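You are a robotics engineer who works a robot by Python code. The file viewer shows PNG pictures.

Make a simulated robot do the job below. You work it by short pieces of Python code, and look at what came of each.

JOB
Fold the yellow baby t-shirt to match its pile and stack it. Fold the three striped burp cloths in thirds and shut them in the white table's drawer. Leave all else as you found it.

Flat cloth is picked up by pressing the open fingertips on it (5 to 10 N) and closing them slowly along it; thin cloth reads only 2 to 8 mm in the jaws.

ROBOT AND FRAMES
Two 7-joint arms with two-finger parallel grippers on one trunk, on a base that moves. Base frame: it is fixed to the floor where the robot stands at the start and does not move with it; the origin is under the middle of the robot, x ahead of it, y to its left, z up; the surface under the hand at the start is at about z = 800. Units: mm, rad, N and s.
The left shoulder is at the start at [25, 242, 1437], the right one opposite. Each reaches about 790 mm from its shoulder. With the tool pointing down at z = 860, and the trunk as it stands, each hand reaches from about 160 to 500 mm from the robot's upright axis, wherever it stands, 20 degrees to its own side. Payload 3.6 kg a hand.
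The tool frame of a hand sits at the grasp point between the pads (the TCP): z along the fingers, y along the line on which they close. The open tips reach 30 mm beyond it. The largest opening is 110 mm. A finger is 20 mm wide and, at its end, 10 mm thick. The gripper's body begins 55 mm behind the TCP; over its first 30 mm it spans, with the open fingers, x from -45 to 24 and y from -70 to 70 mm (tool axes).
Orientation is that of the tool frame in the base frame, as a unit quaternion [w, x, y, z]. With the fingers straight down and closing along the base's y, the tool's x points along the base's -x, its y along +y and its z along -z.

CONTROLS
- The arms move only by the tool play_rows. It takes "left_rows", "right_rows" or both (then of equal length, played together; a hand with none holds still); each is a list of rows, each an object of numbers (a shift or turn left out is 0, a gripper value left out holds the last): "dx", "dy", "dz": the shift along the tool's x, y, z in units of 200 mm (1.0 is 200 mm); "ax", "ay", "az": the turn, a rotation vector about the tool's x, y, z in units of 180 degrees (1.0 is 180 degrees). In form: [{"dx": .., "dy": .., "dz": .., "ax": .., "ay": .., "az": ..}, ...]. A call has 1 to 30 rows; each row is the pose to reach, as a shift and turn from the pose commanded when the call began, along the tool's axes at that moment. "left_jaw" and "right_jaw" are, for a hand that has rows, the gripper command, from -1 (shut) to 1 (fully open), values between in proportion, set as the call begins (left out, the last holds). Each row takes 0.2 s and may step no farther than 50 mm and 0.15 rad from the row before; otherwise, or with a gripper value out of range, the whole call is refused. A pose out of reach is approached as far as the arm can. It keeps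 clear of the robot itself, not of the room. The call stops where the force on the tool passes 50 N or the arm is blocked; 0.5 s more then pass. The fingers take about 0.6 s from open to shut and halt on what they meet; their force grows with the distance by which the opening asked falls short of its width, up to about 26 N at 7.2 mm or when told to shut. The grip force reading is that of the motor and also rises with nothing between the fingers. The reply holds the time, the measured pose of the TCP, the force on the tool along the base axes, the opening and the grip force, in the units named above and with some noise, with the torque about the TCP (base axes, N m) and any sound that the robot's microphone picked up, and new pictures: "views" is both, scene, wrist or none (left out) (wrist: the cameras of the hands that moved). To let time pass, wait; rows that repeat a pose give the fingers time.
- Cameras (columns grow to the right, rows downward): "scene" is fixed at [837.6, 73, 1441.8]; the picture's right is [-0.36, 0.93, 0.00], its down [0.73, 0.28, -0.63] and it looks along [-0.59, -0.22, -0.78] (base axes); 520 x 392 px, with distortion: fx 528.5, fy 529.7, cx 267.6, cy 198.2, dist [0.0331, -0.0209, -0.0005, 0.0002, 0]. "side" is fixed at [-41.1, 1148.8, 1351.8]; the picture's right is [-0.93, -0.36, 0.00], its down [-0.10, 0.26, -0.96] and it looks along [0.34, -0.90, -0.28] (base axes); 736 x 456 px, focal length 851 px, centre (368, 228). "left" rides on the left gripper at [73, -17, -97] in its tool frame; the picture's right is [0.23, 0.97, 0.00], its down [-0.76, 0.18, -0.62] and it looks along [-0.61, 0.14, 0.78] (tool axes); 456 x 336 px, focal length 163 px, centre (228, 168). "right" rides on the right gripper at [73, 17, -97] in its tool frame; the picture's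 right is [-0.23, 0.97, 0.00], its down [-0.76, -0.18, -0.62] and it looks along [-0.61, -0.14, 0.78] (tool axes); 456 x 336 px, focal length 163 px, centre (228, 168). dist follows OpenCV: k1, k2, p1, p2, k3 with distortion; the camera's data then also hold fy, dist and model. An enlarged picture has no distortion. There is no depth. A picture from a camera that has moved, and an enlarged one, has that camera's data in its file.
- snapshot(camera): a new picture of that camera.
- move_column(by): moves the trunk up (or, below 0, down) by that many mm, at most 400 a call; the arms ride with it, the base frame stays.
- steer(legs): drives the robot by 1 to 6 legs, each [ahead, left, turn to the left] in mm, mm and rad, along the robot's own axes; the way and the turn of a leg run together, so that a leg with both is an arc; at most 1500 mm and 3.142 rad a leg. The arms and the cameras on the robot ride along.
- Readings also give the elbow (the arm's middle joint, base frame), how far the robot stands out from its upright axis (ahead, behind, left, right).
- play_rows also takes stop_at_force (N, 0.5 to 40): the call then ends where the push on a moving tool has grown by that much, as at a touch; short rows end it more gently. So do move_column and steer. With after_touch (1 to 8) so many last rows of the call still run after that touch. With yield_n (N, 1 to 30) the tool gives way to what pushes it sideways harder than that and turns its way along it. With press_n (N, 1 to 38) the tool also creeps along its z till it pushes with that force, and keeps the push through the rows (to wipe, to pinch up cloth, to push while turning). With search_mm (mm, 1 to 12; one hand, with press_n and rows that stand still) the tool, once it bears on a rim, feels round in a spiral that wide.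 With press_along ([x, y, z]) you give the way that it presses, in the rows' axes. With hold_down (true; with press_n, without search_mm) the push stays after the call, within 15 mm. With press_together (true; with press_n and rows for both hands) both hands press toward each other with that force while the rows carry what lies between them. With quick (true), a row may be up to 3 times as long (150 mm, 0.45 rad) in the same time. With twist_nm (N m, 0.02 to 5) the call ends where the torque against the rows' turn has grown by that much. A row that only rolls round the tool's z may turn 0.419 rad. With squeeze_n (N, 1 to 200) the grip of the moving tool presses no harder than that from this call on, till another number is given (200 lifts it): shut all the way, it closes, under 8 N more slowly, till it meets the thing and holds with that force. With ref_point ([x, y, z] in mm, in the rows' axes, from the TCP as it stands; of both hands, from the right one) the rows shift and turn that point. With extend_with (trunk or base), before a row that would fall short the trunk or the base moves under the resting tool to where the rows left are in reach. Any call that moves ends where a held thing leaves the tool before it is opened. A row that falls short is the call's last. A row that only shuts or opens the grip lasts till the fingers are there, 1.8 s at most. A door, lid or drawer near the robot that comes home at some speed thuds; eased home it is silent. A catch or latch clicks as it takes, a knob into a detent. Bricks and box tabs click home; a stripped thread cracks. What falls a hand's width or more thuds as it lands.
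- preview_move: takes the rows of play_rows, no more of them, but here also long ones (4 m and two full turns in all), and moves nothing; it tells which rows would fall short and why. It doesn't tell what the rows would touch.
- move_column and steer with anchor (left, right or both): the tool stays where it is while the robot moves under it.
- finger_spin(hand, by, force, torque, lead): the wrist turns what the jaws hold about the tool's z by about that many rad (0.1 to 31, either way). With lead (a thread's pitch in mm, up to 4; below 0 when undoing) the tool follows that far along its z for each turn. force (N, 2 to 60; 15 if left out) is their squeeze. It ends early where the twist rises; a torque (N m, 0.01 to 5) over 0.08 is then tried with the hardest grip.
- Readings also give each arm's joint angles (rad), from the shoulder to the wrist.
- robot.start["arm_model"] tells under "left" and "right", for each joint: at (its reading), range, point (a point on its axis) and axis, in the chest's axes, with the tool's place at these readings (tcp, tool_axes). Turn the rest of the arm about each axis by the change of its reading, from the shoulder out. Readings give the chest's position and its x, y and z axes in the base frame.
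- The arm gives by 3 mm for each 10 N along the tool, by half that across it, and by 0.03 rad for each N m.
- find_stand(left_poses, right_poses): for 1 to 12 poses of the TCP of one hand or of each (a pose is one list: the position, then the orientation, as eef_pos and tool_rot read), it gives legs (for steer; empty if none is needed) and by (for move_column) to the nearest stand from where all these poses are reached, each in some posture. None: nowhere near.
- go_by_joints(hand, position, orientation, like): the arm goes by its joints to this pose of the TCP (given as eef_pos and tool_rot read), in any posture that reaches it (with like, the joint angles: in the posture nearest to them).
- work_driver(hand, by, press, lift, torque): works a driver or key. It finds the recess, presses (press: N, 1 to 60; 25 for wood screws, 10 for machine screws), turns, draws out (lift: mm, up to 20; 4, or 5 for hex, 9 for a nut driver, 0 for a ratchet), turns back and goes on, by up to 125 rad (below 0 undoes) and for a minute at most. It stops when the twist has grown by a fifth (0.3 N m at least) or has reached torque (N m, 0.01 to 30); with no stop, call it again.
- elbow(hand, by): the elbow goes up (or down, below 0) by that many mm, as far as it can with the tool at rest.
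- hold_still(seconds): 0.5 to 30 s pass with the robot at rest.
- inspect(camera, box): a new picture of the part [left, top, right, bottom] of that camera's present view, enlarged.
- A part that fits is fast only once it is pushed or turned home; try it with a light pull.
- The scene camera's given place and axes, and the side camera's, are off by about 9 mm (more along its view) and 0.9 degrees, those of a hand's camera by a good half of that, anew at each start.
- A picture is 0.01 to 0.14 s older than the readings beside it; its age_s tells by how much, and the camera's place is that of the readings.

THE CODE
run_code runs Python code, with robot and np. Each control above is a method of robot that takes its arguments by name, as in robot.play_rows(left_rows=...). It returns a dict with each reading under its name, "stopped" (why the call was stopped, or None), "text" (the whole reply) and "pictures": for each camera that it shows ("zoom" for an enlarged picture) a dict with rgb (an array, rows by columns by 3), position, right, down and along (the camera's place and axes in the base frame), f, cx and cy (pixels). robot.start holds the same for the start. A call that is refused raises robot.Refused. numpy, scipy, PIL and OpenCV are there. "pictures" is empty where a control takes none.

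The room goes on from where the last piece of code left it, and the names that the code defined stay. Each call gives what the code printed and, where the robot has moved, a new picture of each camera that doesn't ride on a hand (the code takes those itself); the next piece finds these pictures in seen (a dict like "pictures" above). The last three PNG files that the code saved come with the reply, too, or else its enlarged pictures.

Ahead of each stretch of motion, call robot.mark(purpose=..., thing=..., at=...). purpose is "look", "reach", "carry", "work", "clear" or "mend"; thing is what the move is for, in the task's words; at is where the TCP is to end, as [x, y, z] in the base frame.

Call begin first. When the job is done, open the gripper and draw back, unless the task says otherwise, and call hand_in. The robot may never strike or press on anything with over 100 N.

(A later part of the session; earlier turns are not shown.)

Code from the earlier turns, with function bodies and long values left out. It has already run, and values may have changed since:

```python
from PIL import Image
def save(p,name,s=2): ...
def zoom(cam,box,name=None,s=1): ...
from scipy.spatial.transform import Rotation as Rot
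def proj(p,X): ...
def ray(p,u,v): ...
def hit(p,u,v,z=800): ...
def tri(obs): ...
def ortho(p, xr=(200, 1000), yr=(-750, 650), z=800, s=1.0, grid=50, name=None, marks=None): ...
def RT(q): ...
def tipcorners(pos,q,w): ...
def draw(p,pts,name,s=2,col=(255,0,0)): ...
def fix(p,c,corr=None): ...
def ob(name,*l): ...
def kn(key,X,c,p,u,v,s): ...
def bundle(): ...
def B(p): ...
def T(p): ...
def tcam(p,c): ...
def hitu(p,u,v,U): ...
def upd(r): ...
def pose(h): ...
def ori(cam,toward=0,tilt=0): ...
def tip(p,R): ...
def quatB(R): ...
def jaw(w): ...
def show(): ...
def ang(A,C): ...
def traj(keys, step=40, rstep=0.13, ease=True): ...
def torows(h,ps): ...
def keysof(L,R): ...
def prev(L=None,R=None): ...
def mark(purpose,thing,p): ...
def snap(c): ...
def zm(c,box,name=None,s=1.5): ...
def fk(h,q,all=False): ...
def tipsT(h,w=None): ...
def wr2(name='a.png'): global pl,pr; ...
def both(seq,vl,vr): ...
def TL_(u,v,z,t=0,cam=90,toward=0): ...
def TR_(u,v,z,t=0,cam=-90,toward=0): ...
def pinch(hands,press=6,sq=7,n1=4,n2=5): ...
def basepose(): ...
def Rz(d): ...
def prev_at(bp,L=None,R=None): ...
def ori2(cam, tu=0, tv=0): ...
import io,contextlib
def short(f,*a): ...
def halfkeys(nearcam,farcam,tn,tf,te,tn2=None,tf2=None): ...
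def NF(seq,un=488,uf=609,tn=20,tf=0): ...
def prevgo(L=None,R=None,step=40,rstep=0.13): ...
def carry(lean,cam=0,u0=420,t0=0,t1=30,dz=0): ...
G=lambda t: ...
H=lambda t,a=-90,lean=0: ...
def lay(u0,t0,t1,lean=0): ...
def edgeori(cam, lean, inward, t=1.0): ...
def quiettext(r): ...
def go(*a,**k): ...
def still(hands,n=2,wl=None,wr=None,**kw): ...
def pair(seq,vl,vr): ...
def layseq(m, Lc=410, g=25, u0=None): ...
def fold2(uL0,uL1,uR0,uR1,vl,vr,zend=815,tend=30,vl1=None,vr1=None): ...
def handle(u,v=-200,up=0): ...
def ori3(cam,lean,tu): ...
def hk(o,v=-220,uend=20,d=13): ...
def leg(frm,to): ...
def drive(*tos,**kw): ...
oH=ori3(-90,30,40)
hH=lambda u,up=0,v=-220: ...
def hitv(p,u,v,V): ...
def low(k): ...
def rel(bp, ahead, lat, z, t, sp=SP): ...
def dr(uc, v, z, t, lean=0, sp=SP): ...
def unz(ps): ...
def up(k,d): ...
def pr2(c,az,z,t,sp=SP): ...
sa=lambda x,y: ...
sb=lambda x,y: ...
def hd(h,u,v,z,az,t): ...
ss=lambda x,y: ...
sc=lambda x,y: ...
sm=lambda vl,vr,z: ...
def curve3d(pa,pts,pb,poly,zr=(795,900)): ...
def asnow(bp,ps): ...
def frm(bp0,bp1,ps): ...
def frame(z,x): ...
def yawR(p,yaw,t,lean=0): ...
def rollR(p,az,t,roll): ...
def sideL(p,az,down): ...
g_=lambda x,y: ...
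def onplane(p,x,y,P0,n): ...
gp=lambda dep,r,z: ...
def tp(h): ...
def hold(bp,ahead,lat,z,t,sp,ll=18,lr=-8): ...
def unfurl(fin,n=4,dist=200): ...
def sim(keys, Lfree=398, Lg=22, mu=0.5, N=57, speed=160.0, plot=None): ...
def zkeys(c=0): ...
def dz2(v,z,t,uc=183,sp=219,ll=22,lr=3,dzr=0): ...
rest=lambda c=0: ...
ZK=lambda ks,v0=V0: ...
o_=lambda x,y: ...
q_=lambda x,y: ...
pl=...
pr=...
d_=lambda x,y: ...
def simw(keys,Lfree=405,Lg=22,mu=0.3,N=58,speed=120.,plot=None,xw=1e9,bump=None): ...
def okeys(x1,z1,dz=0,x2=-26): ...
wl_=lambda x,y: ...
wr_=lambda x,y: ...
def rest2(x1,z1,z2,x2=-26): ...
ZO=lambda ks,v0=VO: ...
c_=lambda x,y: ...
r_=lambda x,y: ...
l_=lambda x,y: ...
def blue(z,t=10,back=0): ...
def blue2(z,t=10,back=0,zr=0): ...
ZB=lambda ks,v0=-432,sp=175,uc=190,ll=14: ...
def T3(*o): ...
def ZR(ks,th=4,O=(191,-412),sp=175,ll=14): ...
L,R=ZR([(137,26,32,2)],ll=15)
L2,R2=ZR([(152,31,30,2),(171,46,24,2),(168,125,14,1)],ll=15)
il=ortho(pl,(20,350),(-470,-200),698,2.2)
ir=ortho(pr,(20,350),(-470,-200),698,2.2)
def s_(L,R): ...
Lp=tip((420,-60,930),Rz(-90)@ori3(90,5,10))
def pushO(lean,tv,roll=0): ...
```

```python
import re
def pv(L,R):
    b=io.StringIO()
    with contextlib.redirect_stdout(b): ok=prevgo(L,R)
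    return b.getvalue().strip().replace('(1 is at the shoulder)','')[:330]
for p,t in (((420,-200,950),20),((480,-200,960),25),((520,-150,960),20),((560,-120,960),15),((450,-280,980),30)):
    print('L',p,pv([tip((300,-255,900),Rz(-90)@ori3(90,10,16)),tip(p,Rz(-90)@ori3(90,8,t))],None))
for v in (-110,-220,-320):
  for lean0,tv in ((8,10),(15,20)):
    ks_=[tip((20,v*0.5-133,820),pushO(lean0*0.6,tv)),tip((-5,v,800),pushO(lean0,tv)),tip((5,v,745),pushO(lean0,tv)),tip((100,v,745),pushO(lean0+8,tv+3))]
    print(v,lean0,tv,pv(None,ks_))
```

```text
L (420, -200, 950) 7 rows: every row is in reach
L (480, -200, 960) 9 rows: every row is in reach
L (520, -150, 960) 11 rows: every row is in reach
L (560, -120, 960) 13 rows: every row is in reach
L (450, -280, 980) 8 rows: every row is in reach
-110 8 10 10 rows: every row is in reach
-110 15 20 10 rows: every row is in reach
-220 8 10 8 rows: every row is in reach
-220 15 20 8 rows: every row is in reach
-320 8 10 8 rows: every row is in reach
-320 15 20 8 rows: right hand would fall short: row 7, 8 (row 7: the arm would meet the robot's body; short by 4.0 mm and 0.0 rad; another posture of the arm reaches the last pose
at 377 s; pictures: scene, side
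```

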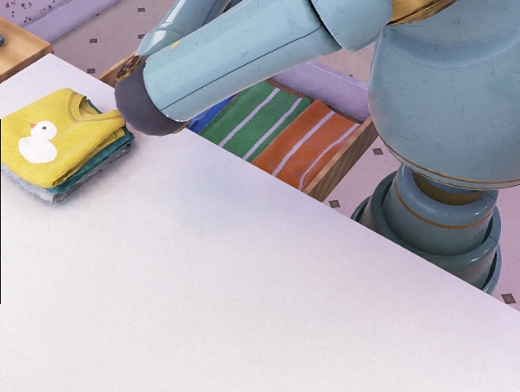

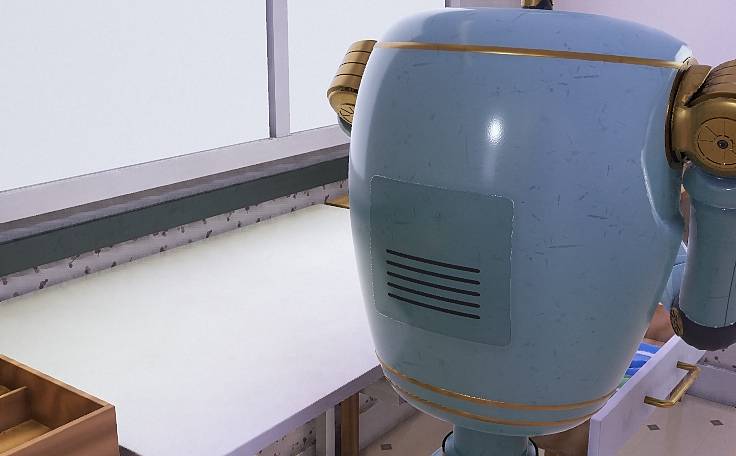

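```python
LP=[tip((290,-255,900),Rz(-90)@ori3(90,12,16)),tip((400,-215,955),Rz(-90)@ori3(90,9,22)),tip((490,-170,960),Rz(-90)@ori3(90,8,22))]
def pushkeys(v,l0,l1,t0,t1,roll1=0,z=742):
    ks_=[tip((25,(v-266)/2,815),pushO(l0*0.6,t0)),tip((-3,v,795),pushO(l0,t0)),tip((5,v,z),pushO(l0,t0))]
    for u in (90,170,250,300,346):
        f=(u-5)/341;ks_.append(tip((u,v,z),pushO(l0+(l1-l0)*min(1,f*1.15),t0+(t1-t0)*f,roll1*f)))
    return ks_
for v in (-60,-110,-200):
  for l0,l1,t0,t1,ro in ((12,35,12,20,0),(12,40,15,30,0),(12,45,15,30,0),(12,45,10,15,0),(12,45,15,30,-25)):
    ks_=pushkeys(v,l0,l1,t0,t1,ro)
    print(v,l0,l1,t0,t1,ro,pv(LP+[LP[-1]]*5,ks_))
```

```text
-60 12 35 12 20 0 19 rows: right hand would fall short: row 18 (row 18: the arm would meet the robot's body; short by 37.0 mm and 0.017 rad; another posture of the arm reaches the last pose
-60 12 40 15 30 0 19 rows: right hand would fall short: row 18 (row 18: the arm would meet the robot's body; short by 19.0 mm and 0.017 rad; another posture of the arm reaches the last pose
-60 12 45 15 30 0 19 rows: right hand would fall short: row 18 (row 18: the arm would meet the robot's body; short by 19.0 mm and 0.017 rad; another posture of the arm reaches the last pose
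-60 12 45 10 15 0 19 rows: right hand would fall short: row 16, 17, 18, 19 (row 16: the arm would meet the robot's body; short by 38.0 mm and 0.07 rad; another posture of the arm reaches the last pose
-60 12 45 15 30 -25 19 rows: right hand would fall short: row 19 (row 19: the arm would meet the robot's body; short by 17.0 mm and 0.035 rad; another posture of the arm reaches the last pose
-110 12 35 12 20 0 19 rows: right hand would fall short: row 17, 19 (row 17: the arm would meet the robot's body; short by 36.0 mm and 0.052 rad; another posture of the arm reaches the last pose
-110 12 40 15 30 0 19 rows: right hand would fall short: row 17 (row 17: the arm would meet the robot's body; short by 12.0 mm and 0.017 rad; another posture of the arm reaches the last pose
-110 12 45 15 30 0 19 rows: right hand would fall short: row 17 (row 17: the arm would meet the robot's body; short by 9.0 mm and 0.017 rad; another posture of the arm reaches the last pose
-110 12 45 10 15 0 19 rows: right hand would fall short: row 14, 15, 16, 17, 18, 19 (row 14: the arm would meet the robot's body; short by 3.0 mm and 0.0 rad; another posture of the arm reaches the last pose
-110 12 45 15 30 -25 19 rows: right hand would fall short: row 18 (row 18: the arm would meet the robot's body; short by 23.0 mm and 0.052 rad; another posture of the arm reaches the last pose
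-200 12 35 12 20 0 18 rows: right hand would fall short: row 14, 15, 16, 17, 18 (row 14: the arm would meet the robot's body; short by 17.0 mm and 0.017 rad; another posture of the arm reaches the last pose
-200 12 40 15 30 0 18 rows: right hand would fall short: row 15, 16, 17, 18 (row 15: the arm would meet the robot's body; short by 38.0 mm and 0.07 rad; another posture of the arm reaches the last pose
-200 12 45 15 30 0 18 rows: right hand would fall short: row 13, 14, 15, 16, 17, 18 (row 13: the arm would meet the robot's body; short by 25.0 mm and 0.052 rad; another posture of the arm reaches the last pose
-200 12 45 10 15 0 18 rows: right hand would fall short: row 12, 13, 14, 15, 16, 17, 18 (row 12: the arm would meet the robot's body; short by 7.0 mm and 0.017 rad; another posture of the arm reaches the last pose
-200 12 45 15 30 -25 18 rows: right hand would fall short: row 13, 14, 15, 16, 17, 18 (row 13: the arm would meet the robot's body; short by 26.0 mm and 0.07 rad; another posture of the arm reaches the last pose
at 377 s; pictures: scene, side
```

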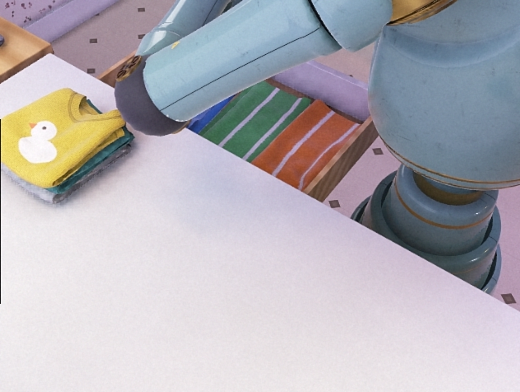

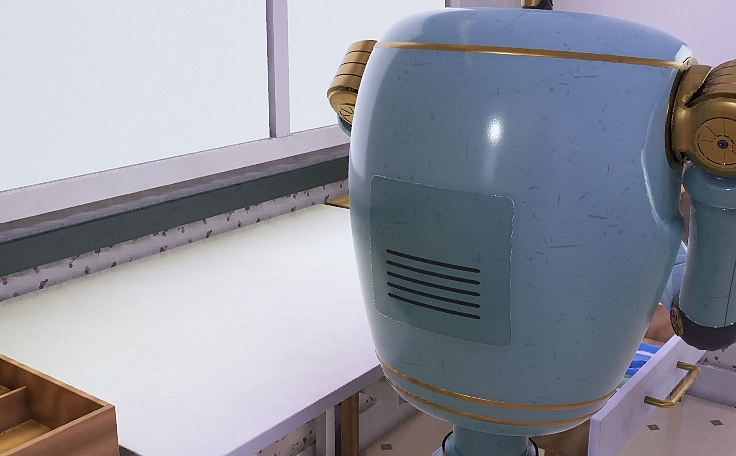

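```python
def pv_at(bp,L,R):
    return pv(None if L is None else [asnow(bp,k) for k in L],None if R is None else [asnow(bp,k) for k in R])
Lup=[tip((285,-262,900),Rz(-90)@ori3(90,12,16)),tip((360,-240,950),Rz(-90)@ori3(90,8,20))]
for bp in ((115,195,-70),(115,195,-60),(115,195,-50),(100,205,-45)):
  for v,l0,l1,t0,t1 in ((-110,12,38,15,22),(-215,12,40,20,28)):
    ks_=pushkeys(v,l0,l1,t0,t1)[1:]
    R_=[asnow(bp,k) for k in ks_]
    print(bp,v,pv(Lup+[Lup[-1]]*(len(R_)-2),R_))
```

```text
(115, 195, -70) -110 27 rows: right hand would fall short: row 9, 10, 11 (row 9: joint 4 at its end ; short by 8.0 mm and 0.017 rad; another posture of the arm reaches the last pose
(115, 195, -70) -215 25 rows: every row is in reach
(115, 195, -60) -110 29 rows: right hand would fall short: row 8, 9, 10, 11, 12, 13, 14, 29 (row 8: joint 4 at its end ; short by 25.0 mm and 0.035 rad; another posture of the arm reaches the last pose
(115, 195, -60) -215 29 rows: every row is in reach
(115, 195, -50) -110 32 rows: right hand would fall short: row 7, 8, 9, 10, 11, 12, 13, 14, 15, 16, 17 (row 7: joint 4 at its end ; short by 10.0 mm and 0.017 rad; another posture of the arm reaches the last pose
(115, 195, -50) -215 32 rows: right hand would fall short: row 13, 14, 15, 16, 17, 18, 19, 20, 21, 22, 23, 24 (row 13: the arm would meet the robot's body; short by 7.0 mm and 0.035 rad; another posture of the arm reaches the last pose
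(100, 205, -45) -110 33 rows: right hand would fall short: row 6, 7, 8, 9, 10, 11, 12, 13, 14, 15, 16, 17 (row 6: joint 4 at its end ; short by 8.0 mm and 0.017 rad; another posture of the arm reaches the last pose
(100, 205, -45) -215 33 rows: right hand would fall short: row 9, 10, 13, 14, 15, 16, 17, 18, 19, 20, 21, 22, 23, 24, 25, 26, 27 (row 9: joint 4 at its end ; short by 12.0 mm and 0.017 rad; another posture of the arm reaches the last pose
at 377 s; pictures: scene, side
```

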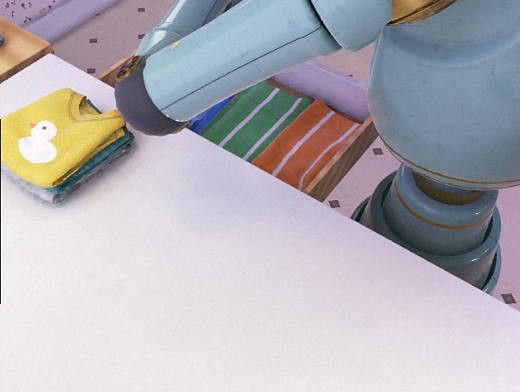

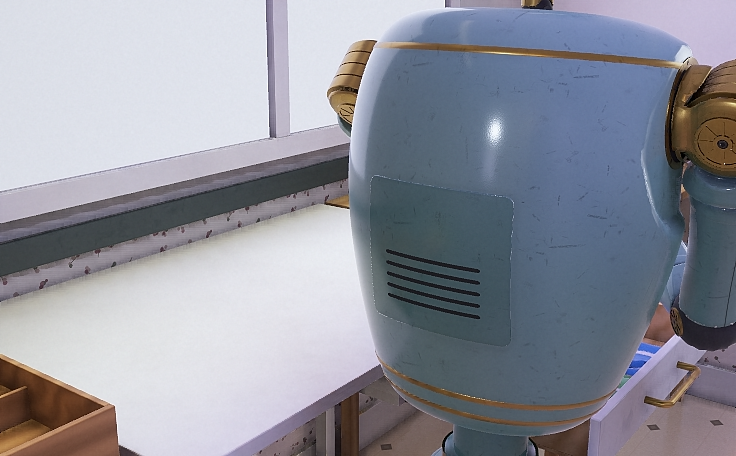

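```python
def barO(l,tv):
    l,tv=np.radians(l),np.radians(tv);x=np.array([-np.cos(l),0,-np.sin(l)]);z=np.cos(tv)*np.array([np.sin(l),0,-np.cos(l)])+np.sin(tv)*np.array([0,-1.,0])
    return np.stack([x,np.cross(z,x),z],1)
def bar(u,v,l,tv,gap=0,upz=0):
    M=barO(l,tv);return tip(np.array([u-gap,v,726.+upz])+16*M[:,0]+17*M[:,2],M)
def barkeys(v,l0,l1,t0,t1):
    ks_=[bar(-16,v,l0,t0,14,95),bar(-16,v,l0,t0,12,0)]
    for u in (60,140,220,280,312):
        f=(u+16)/328;ks_.append(bar(u,v,l0+(l1-l0)*min(1,f*1.1),t0+(t1-t0)*f))
    return ks_
for bp in ((115,195,-90),(115,195,-72),(115,195,-65)):
  for v,l0,l1,t0,t1 in ((-215,8,30,18,28),(-190,8,30,18,28),(-215,12,35,20,30),(-180,10,35,20,35)):
    R_=[asnow(bp,k) for k in barkeys(v,l0,l1,t0,t1)]
    print(bp,v,l0,l1,t0,t1,pv(Lup+[Lup[-1]]*(len(R_)-2),R_))
```

```text
(115, 195, -90) -215 8 30 18 28 19 rows: right hand would fall short: row 16, 17, 18, 19 (row 16: the arm would meet the robot's body; short by 11.0 mm and 0.017 rad; another posture of the arm reaches the last pose
(115, 195, -90) -190 8 30 18 28 19 rows: right hand would fall short: row 16, 18 (row 16: the arm would meet the robot's body; short by 21.0 mm and 0.035 rad; another posture of the arm reaches the last pose
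(115, 195, -90) -215 12 35 20 30 19 rows: right hand would fall short: row 14, 15, 16, 17, 18, 19 (row 14: the arm would meet the robot's body; short by 11.0 mm and 0.017 rad; another posture of the arm reaches the last pose
(115, 195, -90) -180 10 35 20 35 20 rows: right hand would fall short: row 16, 20 (row 16: the arm would meet the robot's body; short by 10.0 mm and 0.017 rad; another posture of the arm reaches the last pose
(115, 195, -72) -215 8 30 18 28 26 rows: every row is in reach
(115, 195, -72) -190 8 30 18 28 26 rows: every row is in reach
(115, 195, -72) -215 12 35 20 30 26 rows: right hand would fall short: row 14, 15, 16, 17, 18, 19, 20, 21, 22, 23, 24, 25 (row 14: the arm would meet the robot's body; short by 11.0 mm and 0.017 rad; another posture of the arm reaches the last pose
(115, 195, -72) -180 10 35 20 35 26 rows: right hand would fall short: row 24 (row 24: the arm would meet the robot's body; short by 19.0 mm and 0.035 rad; another posture of the arm reaches the last pose
(115, 195, -65) -215 8 30 18 28 28 rows: every row is in reach
(115, 195, -65) -190 8 30 18 28 29 rows: every row is in reach
(115, 195, -65) -215 12 35 20 30 29 rows: right hand would fall short: row 15, 16, 17, 18, 19, 20, 21, 22, 23, 24, 25, 26, 27, 28, 29 (row 15: the arm would meet the robot's body; short by 28.0 mm and 0.0 rad; another posture of the arm reaches the last pose
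(115, 195, -65) -180 10 35 20 35 29 rows: right hand would fall short: row 15, 16, 17, 18, 19, 27 (row 15: the arm would meet the robot's body; short by 12.0 mm and 0.0 rad; another posture of the arm reaches the last pose
at 377 s; pictures: scene, side
```

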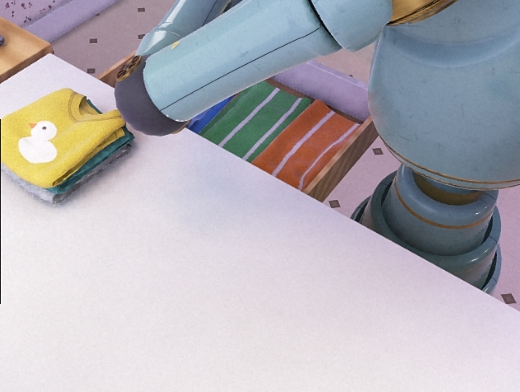

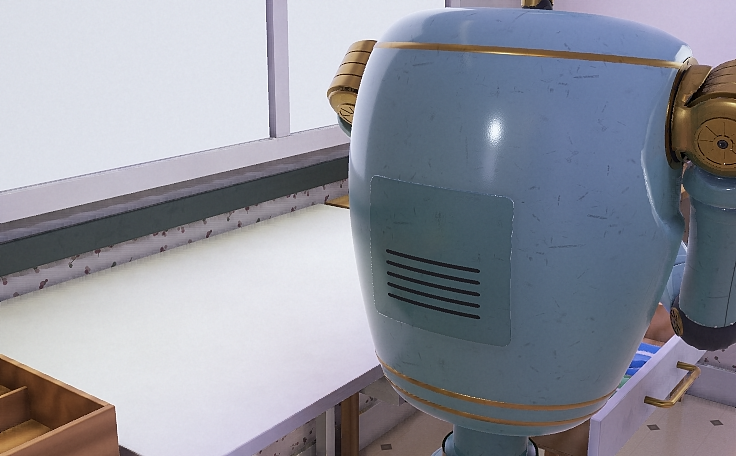

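```python
BK=barkeys(-205,8,30,18,28)
Rr=[tip((40,-240,825),barO(4,16)),BK[0]]
if prevgo(Lup,Rr):
    mark('reach','drawer handle',BK[1][0])
    go(Lup,Rr,wr=0,quiet=True)
    drive((115,195,-68),anchor='right')
wr2('a.png')
print(pv(None,BK[1:]))
```

```text
6 rows: every row is in reach
left tcp [ 497.9 -108.5  977.7] tip [ 505.5 -116.4  949.8] z [ 0.25 -0.26 -0.93] x [0.9  0.41 0.13] w 24.5 gf 0.1 F [ 0.3 -0.   0.1] q [ 1.07  0.93 -1.09  2.28  1.68 -2.22  0.39] el [ 644.  150. 1106.]
right tcp [ -47.2 -200.7  831.2] tip [ -43.1 -210.1  803. ] z [ 0.14 -0.31 -0.94] x [-0.99  0.   -0.15] w 0.0 gf 20.8 F [-0.4  0.5 -0.2] q [-0.31  0.21  0.13  2.38  2.74  1.97  1.4 ] el [-188.  111.  927.]
t 382.6 base [116. 192.   0.] -68.0 chest z 1217.8 stopped None
13 rows: right hand would fall short: row 12 (row 12: the arm would meet the robot's body; short by 24.0 mm and 0.017 rad; another posture of the arm reaches the last pose
at 383 s; pictures: scene, side, a.png
```

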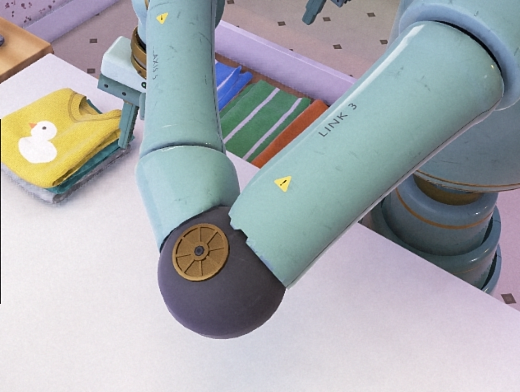

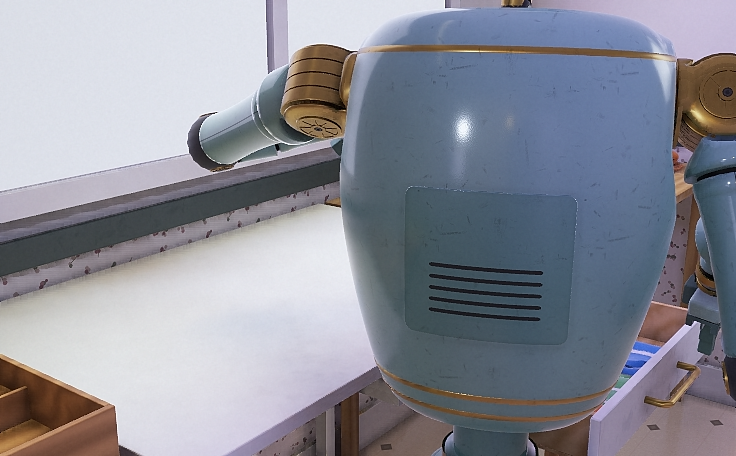

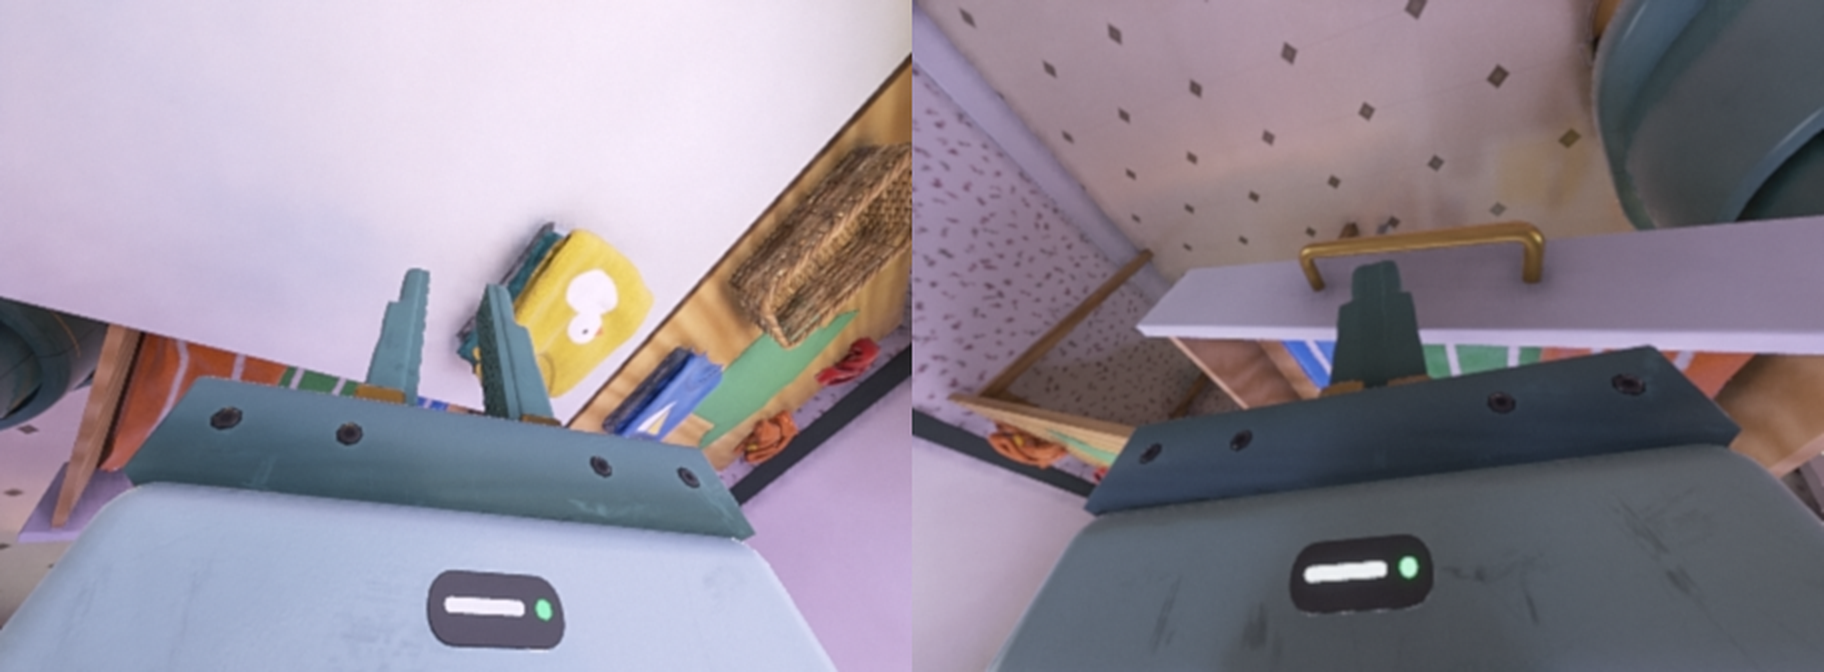

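```python
print([hit(pr,(x-912)/2,y/2,726).round() for x,y in ((1308,251),(1420,239),(1530,231))])
for v,l0,l1,t0,t1 in ((-205,8,30,18,28),(-205,8,26,18,28),(-205,8,30,18,34),(-205,8,26,18,22),(-220,8,30,18,28),(-220,8,26,18,32),(-185,8,28,18,30),(-235,8,28,18,32)):
    K_=barkeys(v,l0,l1,t0,t1)[1:]
    b=io.StringIO()
    with contextlib.redirect_stdout(b):prevgo(None,K_,step=22)
    print(v,l0,l1,t0,t1,b.getvalue().strip()[:200])
```

```text
[array([ -14., -295.,  726.]), array([ -16., -209.,  726.]), array([ -14., -145.,  726.])]
-205 8 30 18 28 21 rows: every row is in reach
-205 8 26 18 28 21 rows: every row is in reach
-205 8 30 18 34 21 rows: right hand would fall short: row 20 (row 20: the arm would meet the robot's body; short by 22.0 mm and 0.017 rad; another posture of the arm reaches the last pose
-205 8 26 18 22 21 rows: every row is in reach
-220 8 30 18 28 21 rows: every row is in reach
-220 8 26 18 32 21 rows: every row is in reach
-185 8 28 18 30 21 rows: right hand would fall short: row 20 (row 20: the arm would meet the robot's body; short by 10.0 mm and 0.0 rad; another posture of the arm reaches the last pose
-235 8 28 18 32 21 rows: every row is in reach
at 383 s; pictures: scene, side
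```

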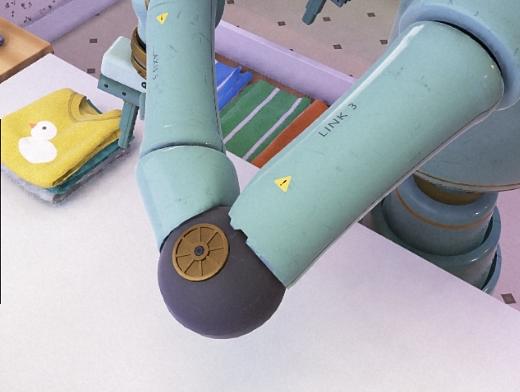

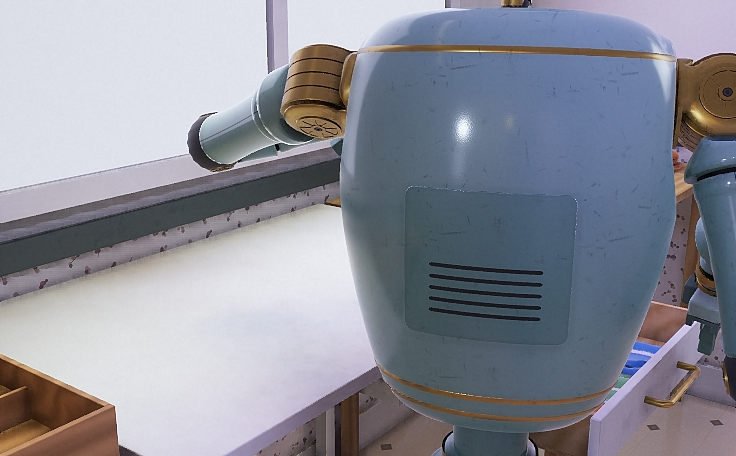

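```python
pd=snap('side');ps=snap('scene')
c=np.array([116,192.,0])
def nearaxis(p,x,y):
    d=ray(p,x,y);o=p['position'];t=((c-o)[:2]@d[:2])/(d[:2]@d[:2]);P=o+t*d
    return P.round(),round(float(np.linalg.norm((P-c)[:2])))
for xy in ((385,385),(420,415),(450,428),(560,424),(590,410),(612,390),(446,440),(530,440)):
    print(xy,nearaxis(pd,*xy))
print(hit(pd,590,418,768).round(), hit(pd,700,322,768).round())
zm('side',(400,340,720,456),'a.png',1.6)
```

```text
(385, 385) (array([229., 272., 854.]), 138)
(420, 415) (array([194., 242., 809.]), 93)
(450, 428) (array([162., 219., 791.]), 53)
(560, 424) (array([ 36., 159., 812.]), 87)
(590, 410) (array([  2., 150., 838.]), 122)
(612, 390) (array([-22., 145., 871.]), 146)
(446, 440) (array([166., 221., 773.]), 58)
(530, 440) (array([ 70., 171., 783.]), 50)
[ 40.  43. 768.] [  20. -406.  768.]
at 383 s; pictures: a.png
```

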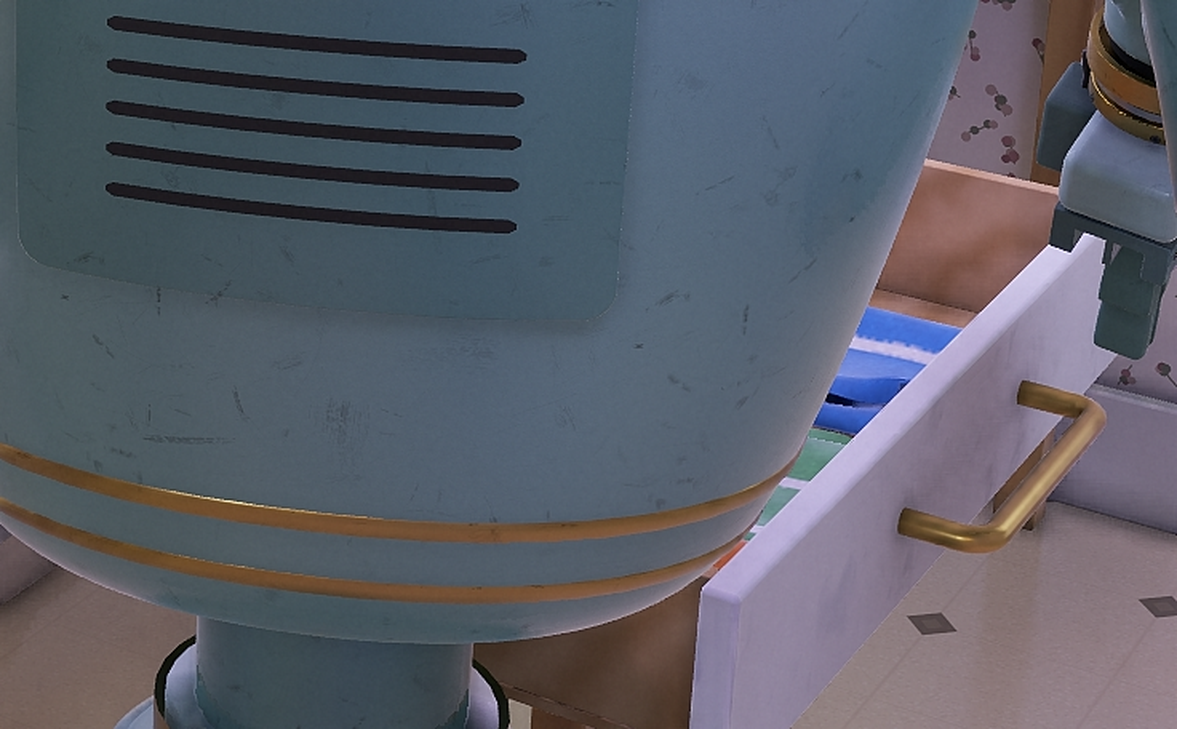

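```python
V=-218
def bk(u,gap=0):
    f=(u+16)/328;return bar(u,V,8+20*min(1,f*1.1),18+8*f,gap)
K_=[bar(-16,V,8,18,13,40),bk(-16,7),bk(-6),bk(60),bk(140),bk(220),bk(280)]
st=[30,16,8,22,24,24,20]
if prevgo(None,K_+[bk(312)],step=st+[6]):
    mark('work','drawer',K_[-1][0])
    go(None,K_,step=st)
wr2('a.png')
```

```text
26 rows: every row is in reach
left tcp [ 496.9 -108.7  978.3] tip [ 504.5 -116.6  950.4] z [ 0.25 -0.26 -0.93] x [0.9  0.41 0.13] w 24.5 gf 0.1 F [ 0.2 -0.1  0.1] q [ 1.08  0.93 -1.09  2.28  1.68 -2.22  0.4 ] el [ 645.  149. 1106.]
right tcp [ 257.4 -213.3  729.9] tip [ 269.9 -226.2  705.9] z [ 0.42 -0.43 -0.8 ] x [-0.89 -0.   -0.46] w 0.0 gf 20.8 F [-8.7 -1.4  2.9] q [ 0.09 -0.04 -0.55  1.6   2.67  1.13  2.34] el [-54.  39. 904.]
t 387.3 base [116. 192.   0.] -68.0 chest z 1217.4 stopped None
at 387 s; pictures: scene, side, a.png
```

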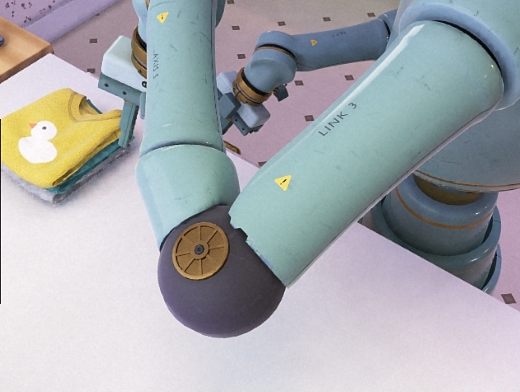

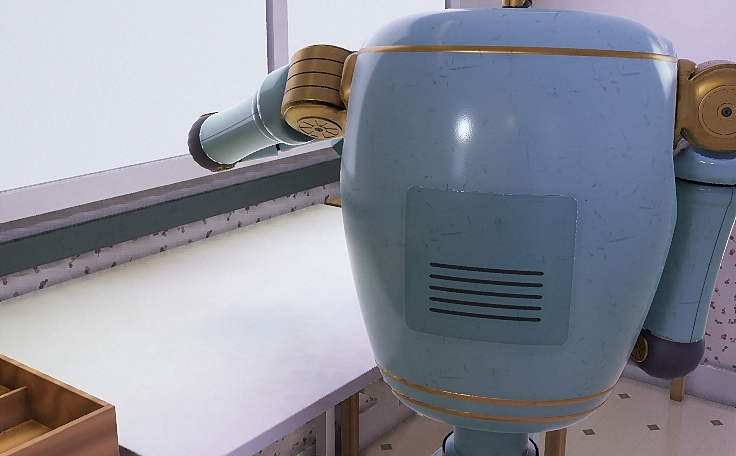

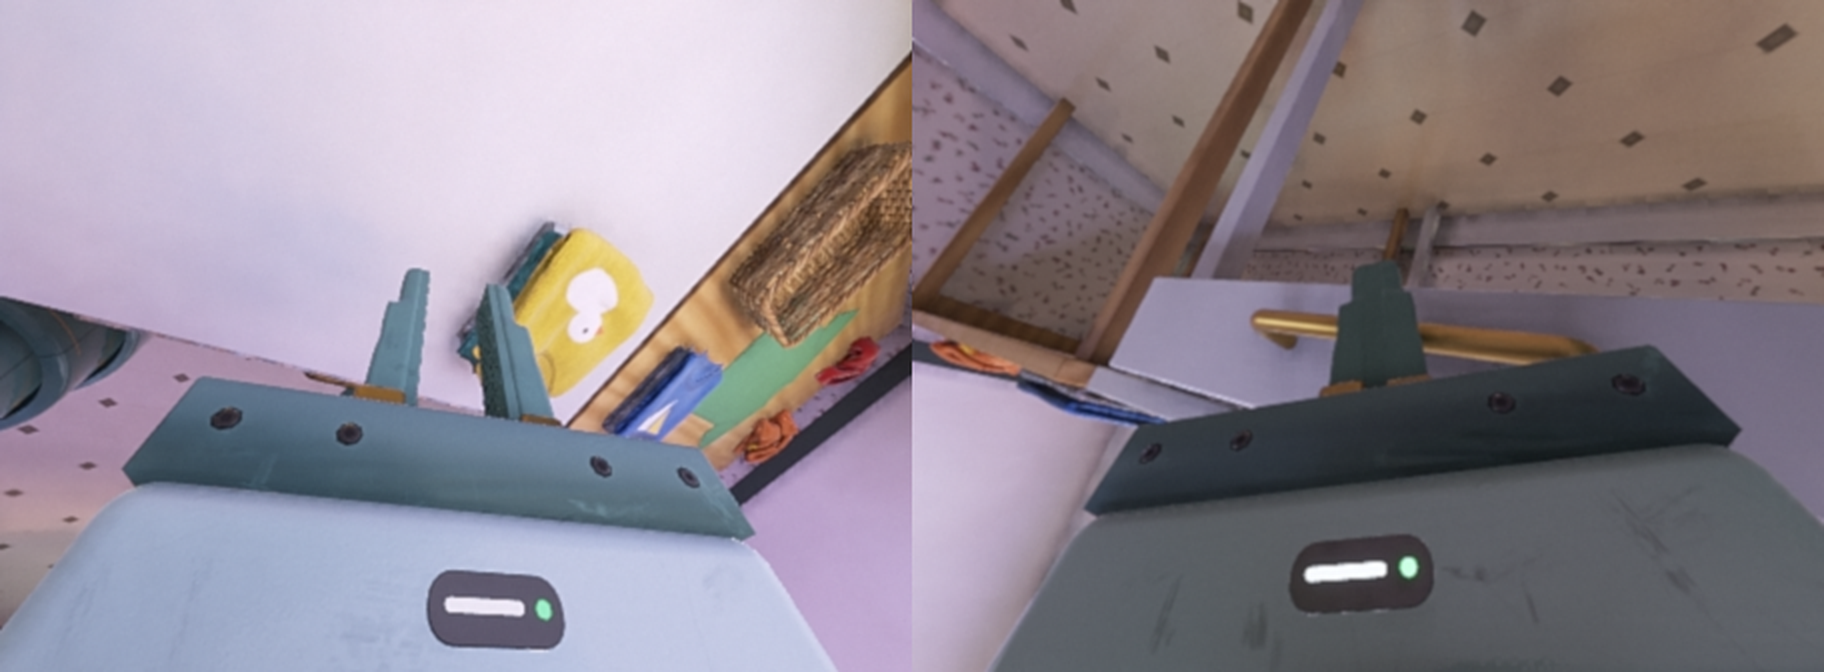

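```python
k=bar(314,V,28,26)
mark('work','drawer',bar(304,V,28,26)[0])
r=go(None,[k],step=4,stop_at_force=8)
print(r['stopped']);print(quiettext(r))
wr2('a.png')
p,M=pose('right');print('bar u from finger',(p+30*M[:,2]-16*M[:,0]-17*M[:,2]).round(1))
zr=zm('right',(70,120,230,238),'b.png',1.8)
```

```text
STOPPED stopped in row 10 (right hand): the force on the tool changed by as much as was asked; the commanded pose now lies on the row's line, as far along as the tool got
!! right off by 8.2 0.009
left tcp [ 497.5 -108.7  977.8] tip [ 505.1 -116.5  949.8] z [ 0.25 -0.26 -0.93] x [0.9  0.41 0.13] w 24.5 gf 0.1 F [ 0.4 -0.3  0.4] q [ 1.07  0.93 -1.09  2.28  1.68 -2.22  0.39] el [ 645.  150. 1106.]
right tcp [ 286.4 -212.5  727.2] tip [ 299.2 -225.5  703.4] z [ 0.43 -0.43 -0.79] x [-0.88 -0.01 -0.47] w 0.0 gf 20.6 F [-2.4 -0.4 -1.7] q [ 0.16 -0.07 -0.61  1.5   2.64  1.1   2.44] el [-37.  26. 907.]
t 389.8 base [116. 192.   0.] -68.0 chest z 1217.8 stopped stopped in row 10 (right hand): the force on the tool changed by as much as was asked; the commanded pose now lies on the row's line, as far along as the tool got
['heard: thud', "stopped in row 10 (right hand): the force on the tool changed by as much as was asked; the commanded pose now lies on the row's line, as far along as the tool got"]
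stopped in row 10 (right hand): the force on the tool changed by as much as was asked; the commanded pose now lies on the row's line, as far along as the tool got
['heard: thud', "stopped in row 10 (right hand): the force on the tool changed by as much as was asked; the commanded pose now lies on the row's line, as far along as the tool got"]
bar u from finger [ 306.  -218.   724.4]
at 390 s; pictures: scene, side, a.png, b.png
```

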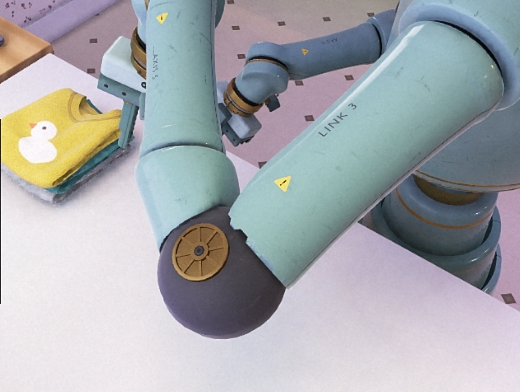

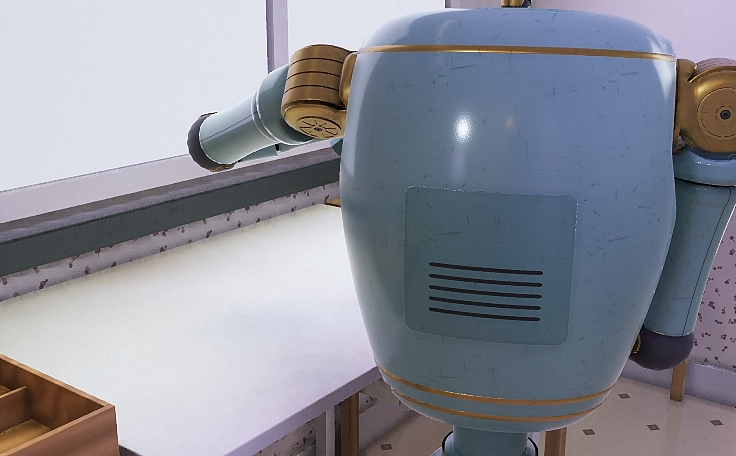

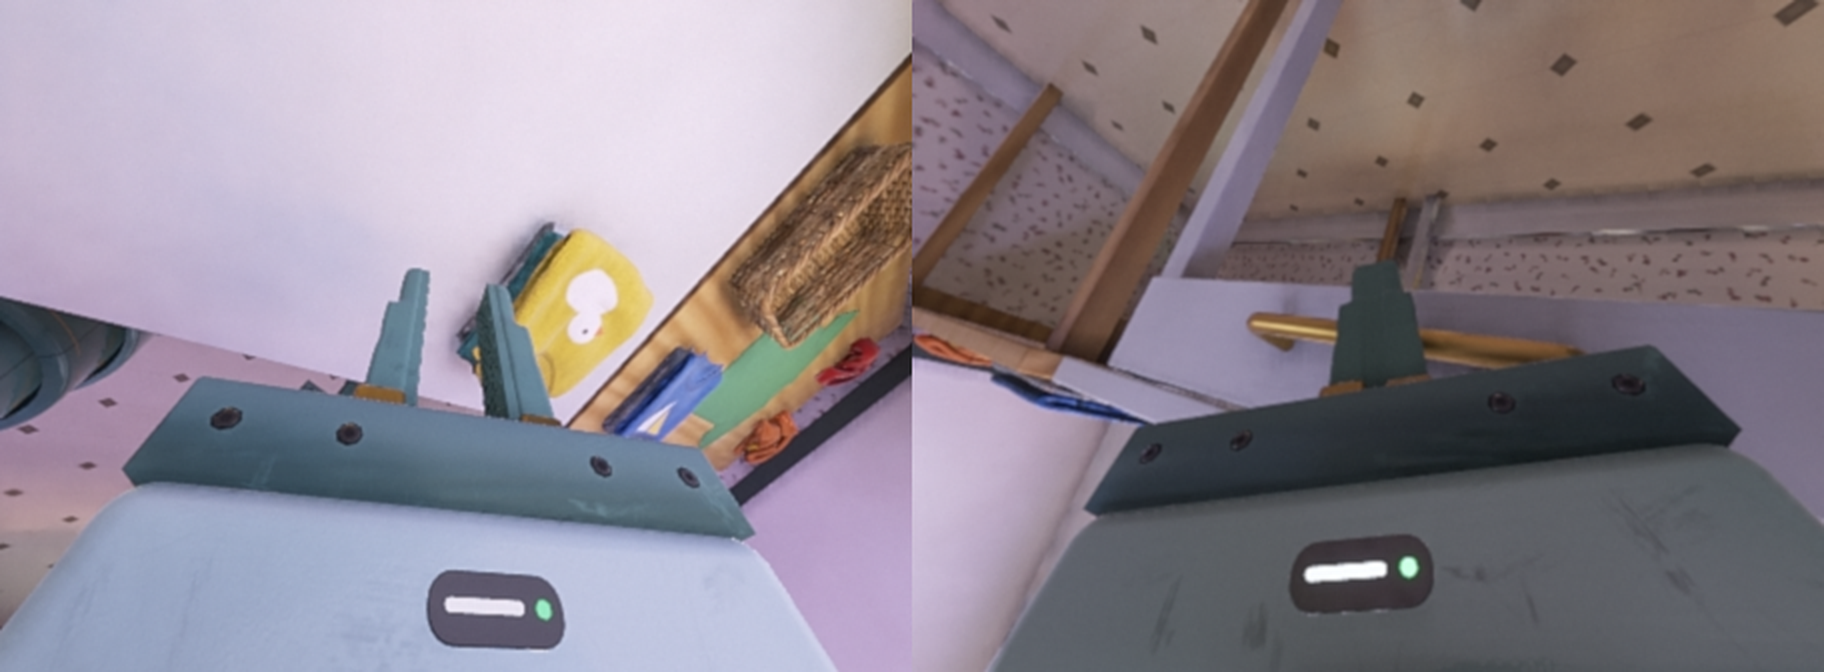

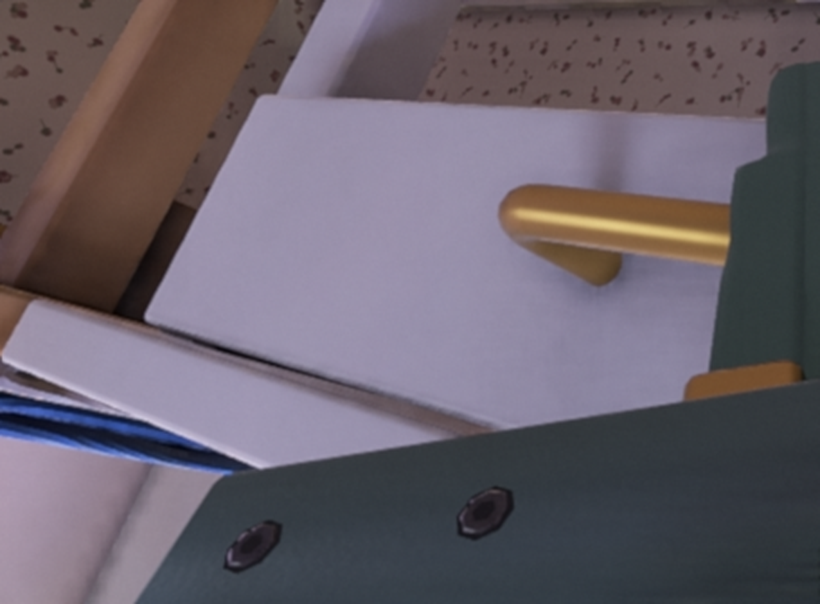

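```python
Rr=[bar(262,V,26,25,0,12),tip((170,-215,800),barO(14,20)),tip((90,-215,900),barO(5,16))]
pL,ML=pose('left')
Lr=[(pL+[-3,2,4],ML),(pL+[-12,8,16],ML),(pL+[-24,14,30],ML)]
if prevgo(Lr,Rr,step=[22,38,40]):
    mark('clear','drawer',Rr[-1][0])
    go(Lr,Rr,wl=90,wr=90,step=[22,38,40])
wr2('a.png')
zs=zm('scene',(0,70,160,220),'b.png',1.8)
zl=zm('left',(205,95,345,205),'c.png',1.8)
```

```text
10 rows: every row is in reach
left tcp [ 473.9  -94.8 1007.9] tip [ 481.5 -102.7  980. ] z [ 0.25 -0.26 -0.93] x [0.9  0.41 0.13] w 90.4 gf 0.1 F [ 0.6 -0.3  0.5] q [ 1.21  0.91 -1.16  2.38  1.86 -2.33  0.6 ] el [ 647.  133. 1129.]
right tcp [  87.4 -205.   929.2] tip [  89.9 -213.3  900.5] z [ 0.08 -0.28 -0.96] x [-1.    0.01 -0.09] w 90.0 gf 0.0 F [-0.3  0.2  0.1] q [ 0.54  0.6  -0.76  2.4   2.54  2.7   1.88] el [-186. -135.  978.]
t 392.3 base [116. 192.   0.] -68.0 chest z 1218.2 stopped None
at 392 s; pictures: scene, side, a.png, b.png, c.png
```

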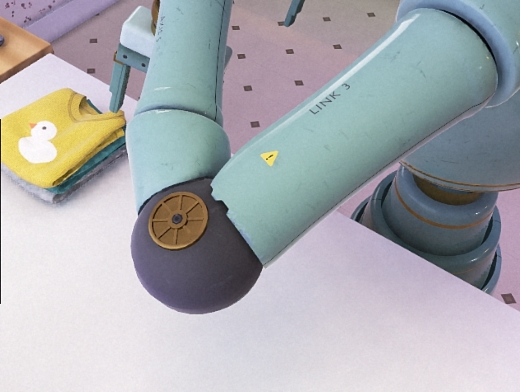

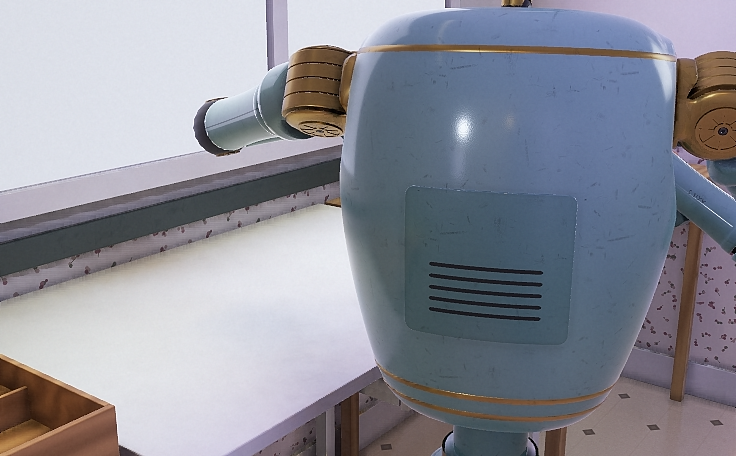

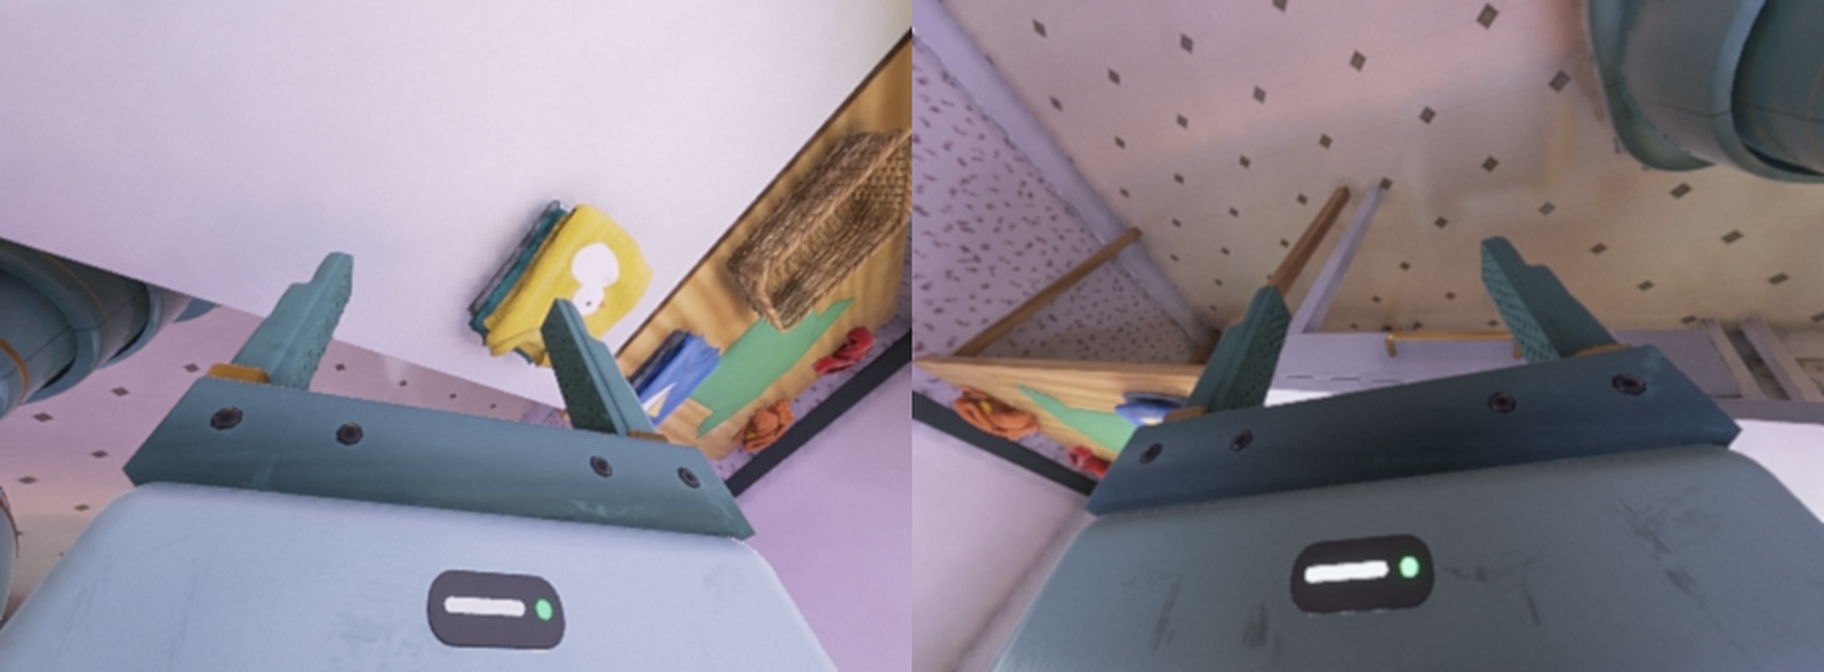

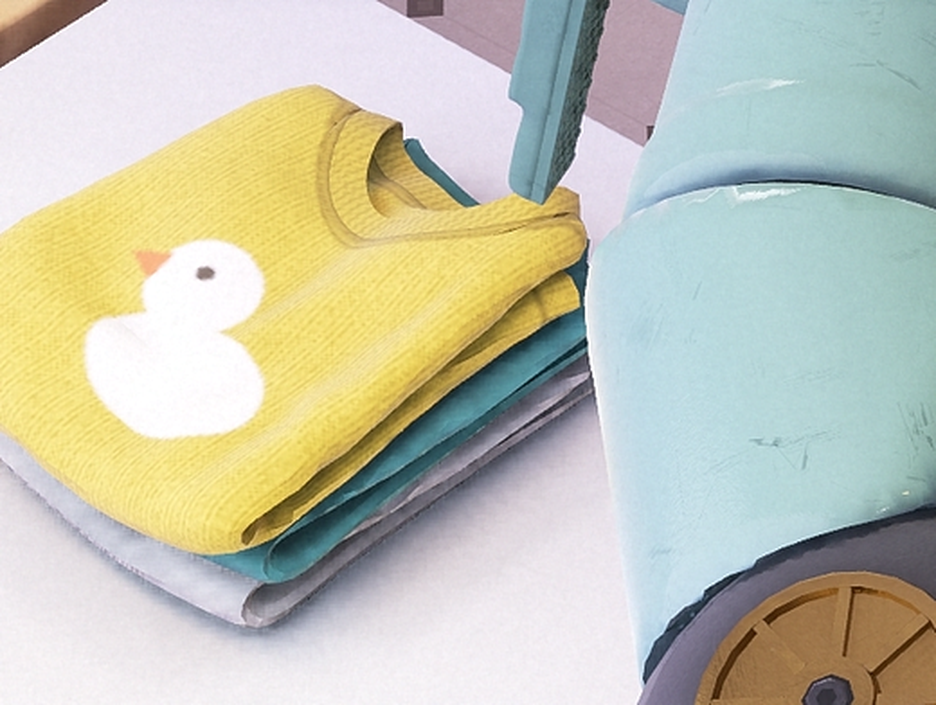

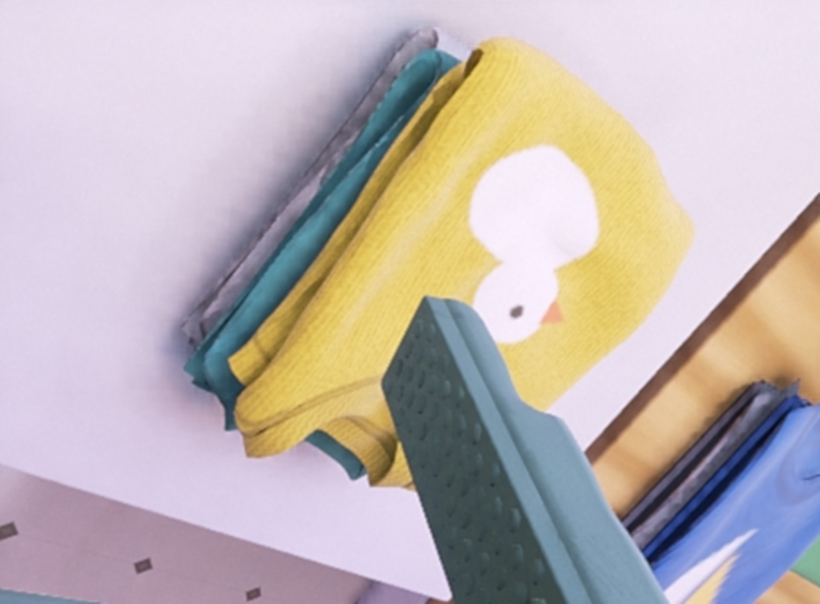

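```python
zr=zm('right',(165,135,425,225),'a.png',2.4)
zr2=zm('right',(175,150,315,210),'b.png',2.2)
# bar position on its own height
pr=snap('right')
print([hit(pr,(x-912)/2,y/2,726).round() for x,y in ((1392,337),(1450,337),(1500,336))])
save(robot.start['pictures']['scene'],'c.png',1.6)
```

```text
[array([ 302., -291.,  726.]), array([ 303., -217.,  726.]), array([ 302., -159.,  726.])]
at 392 s; pictures: a.png, b.png, c.png
```

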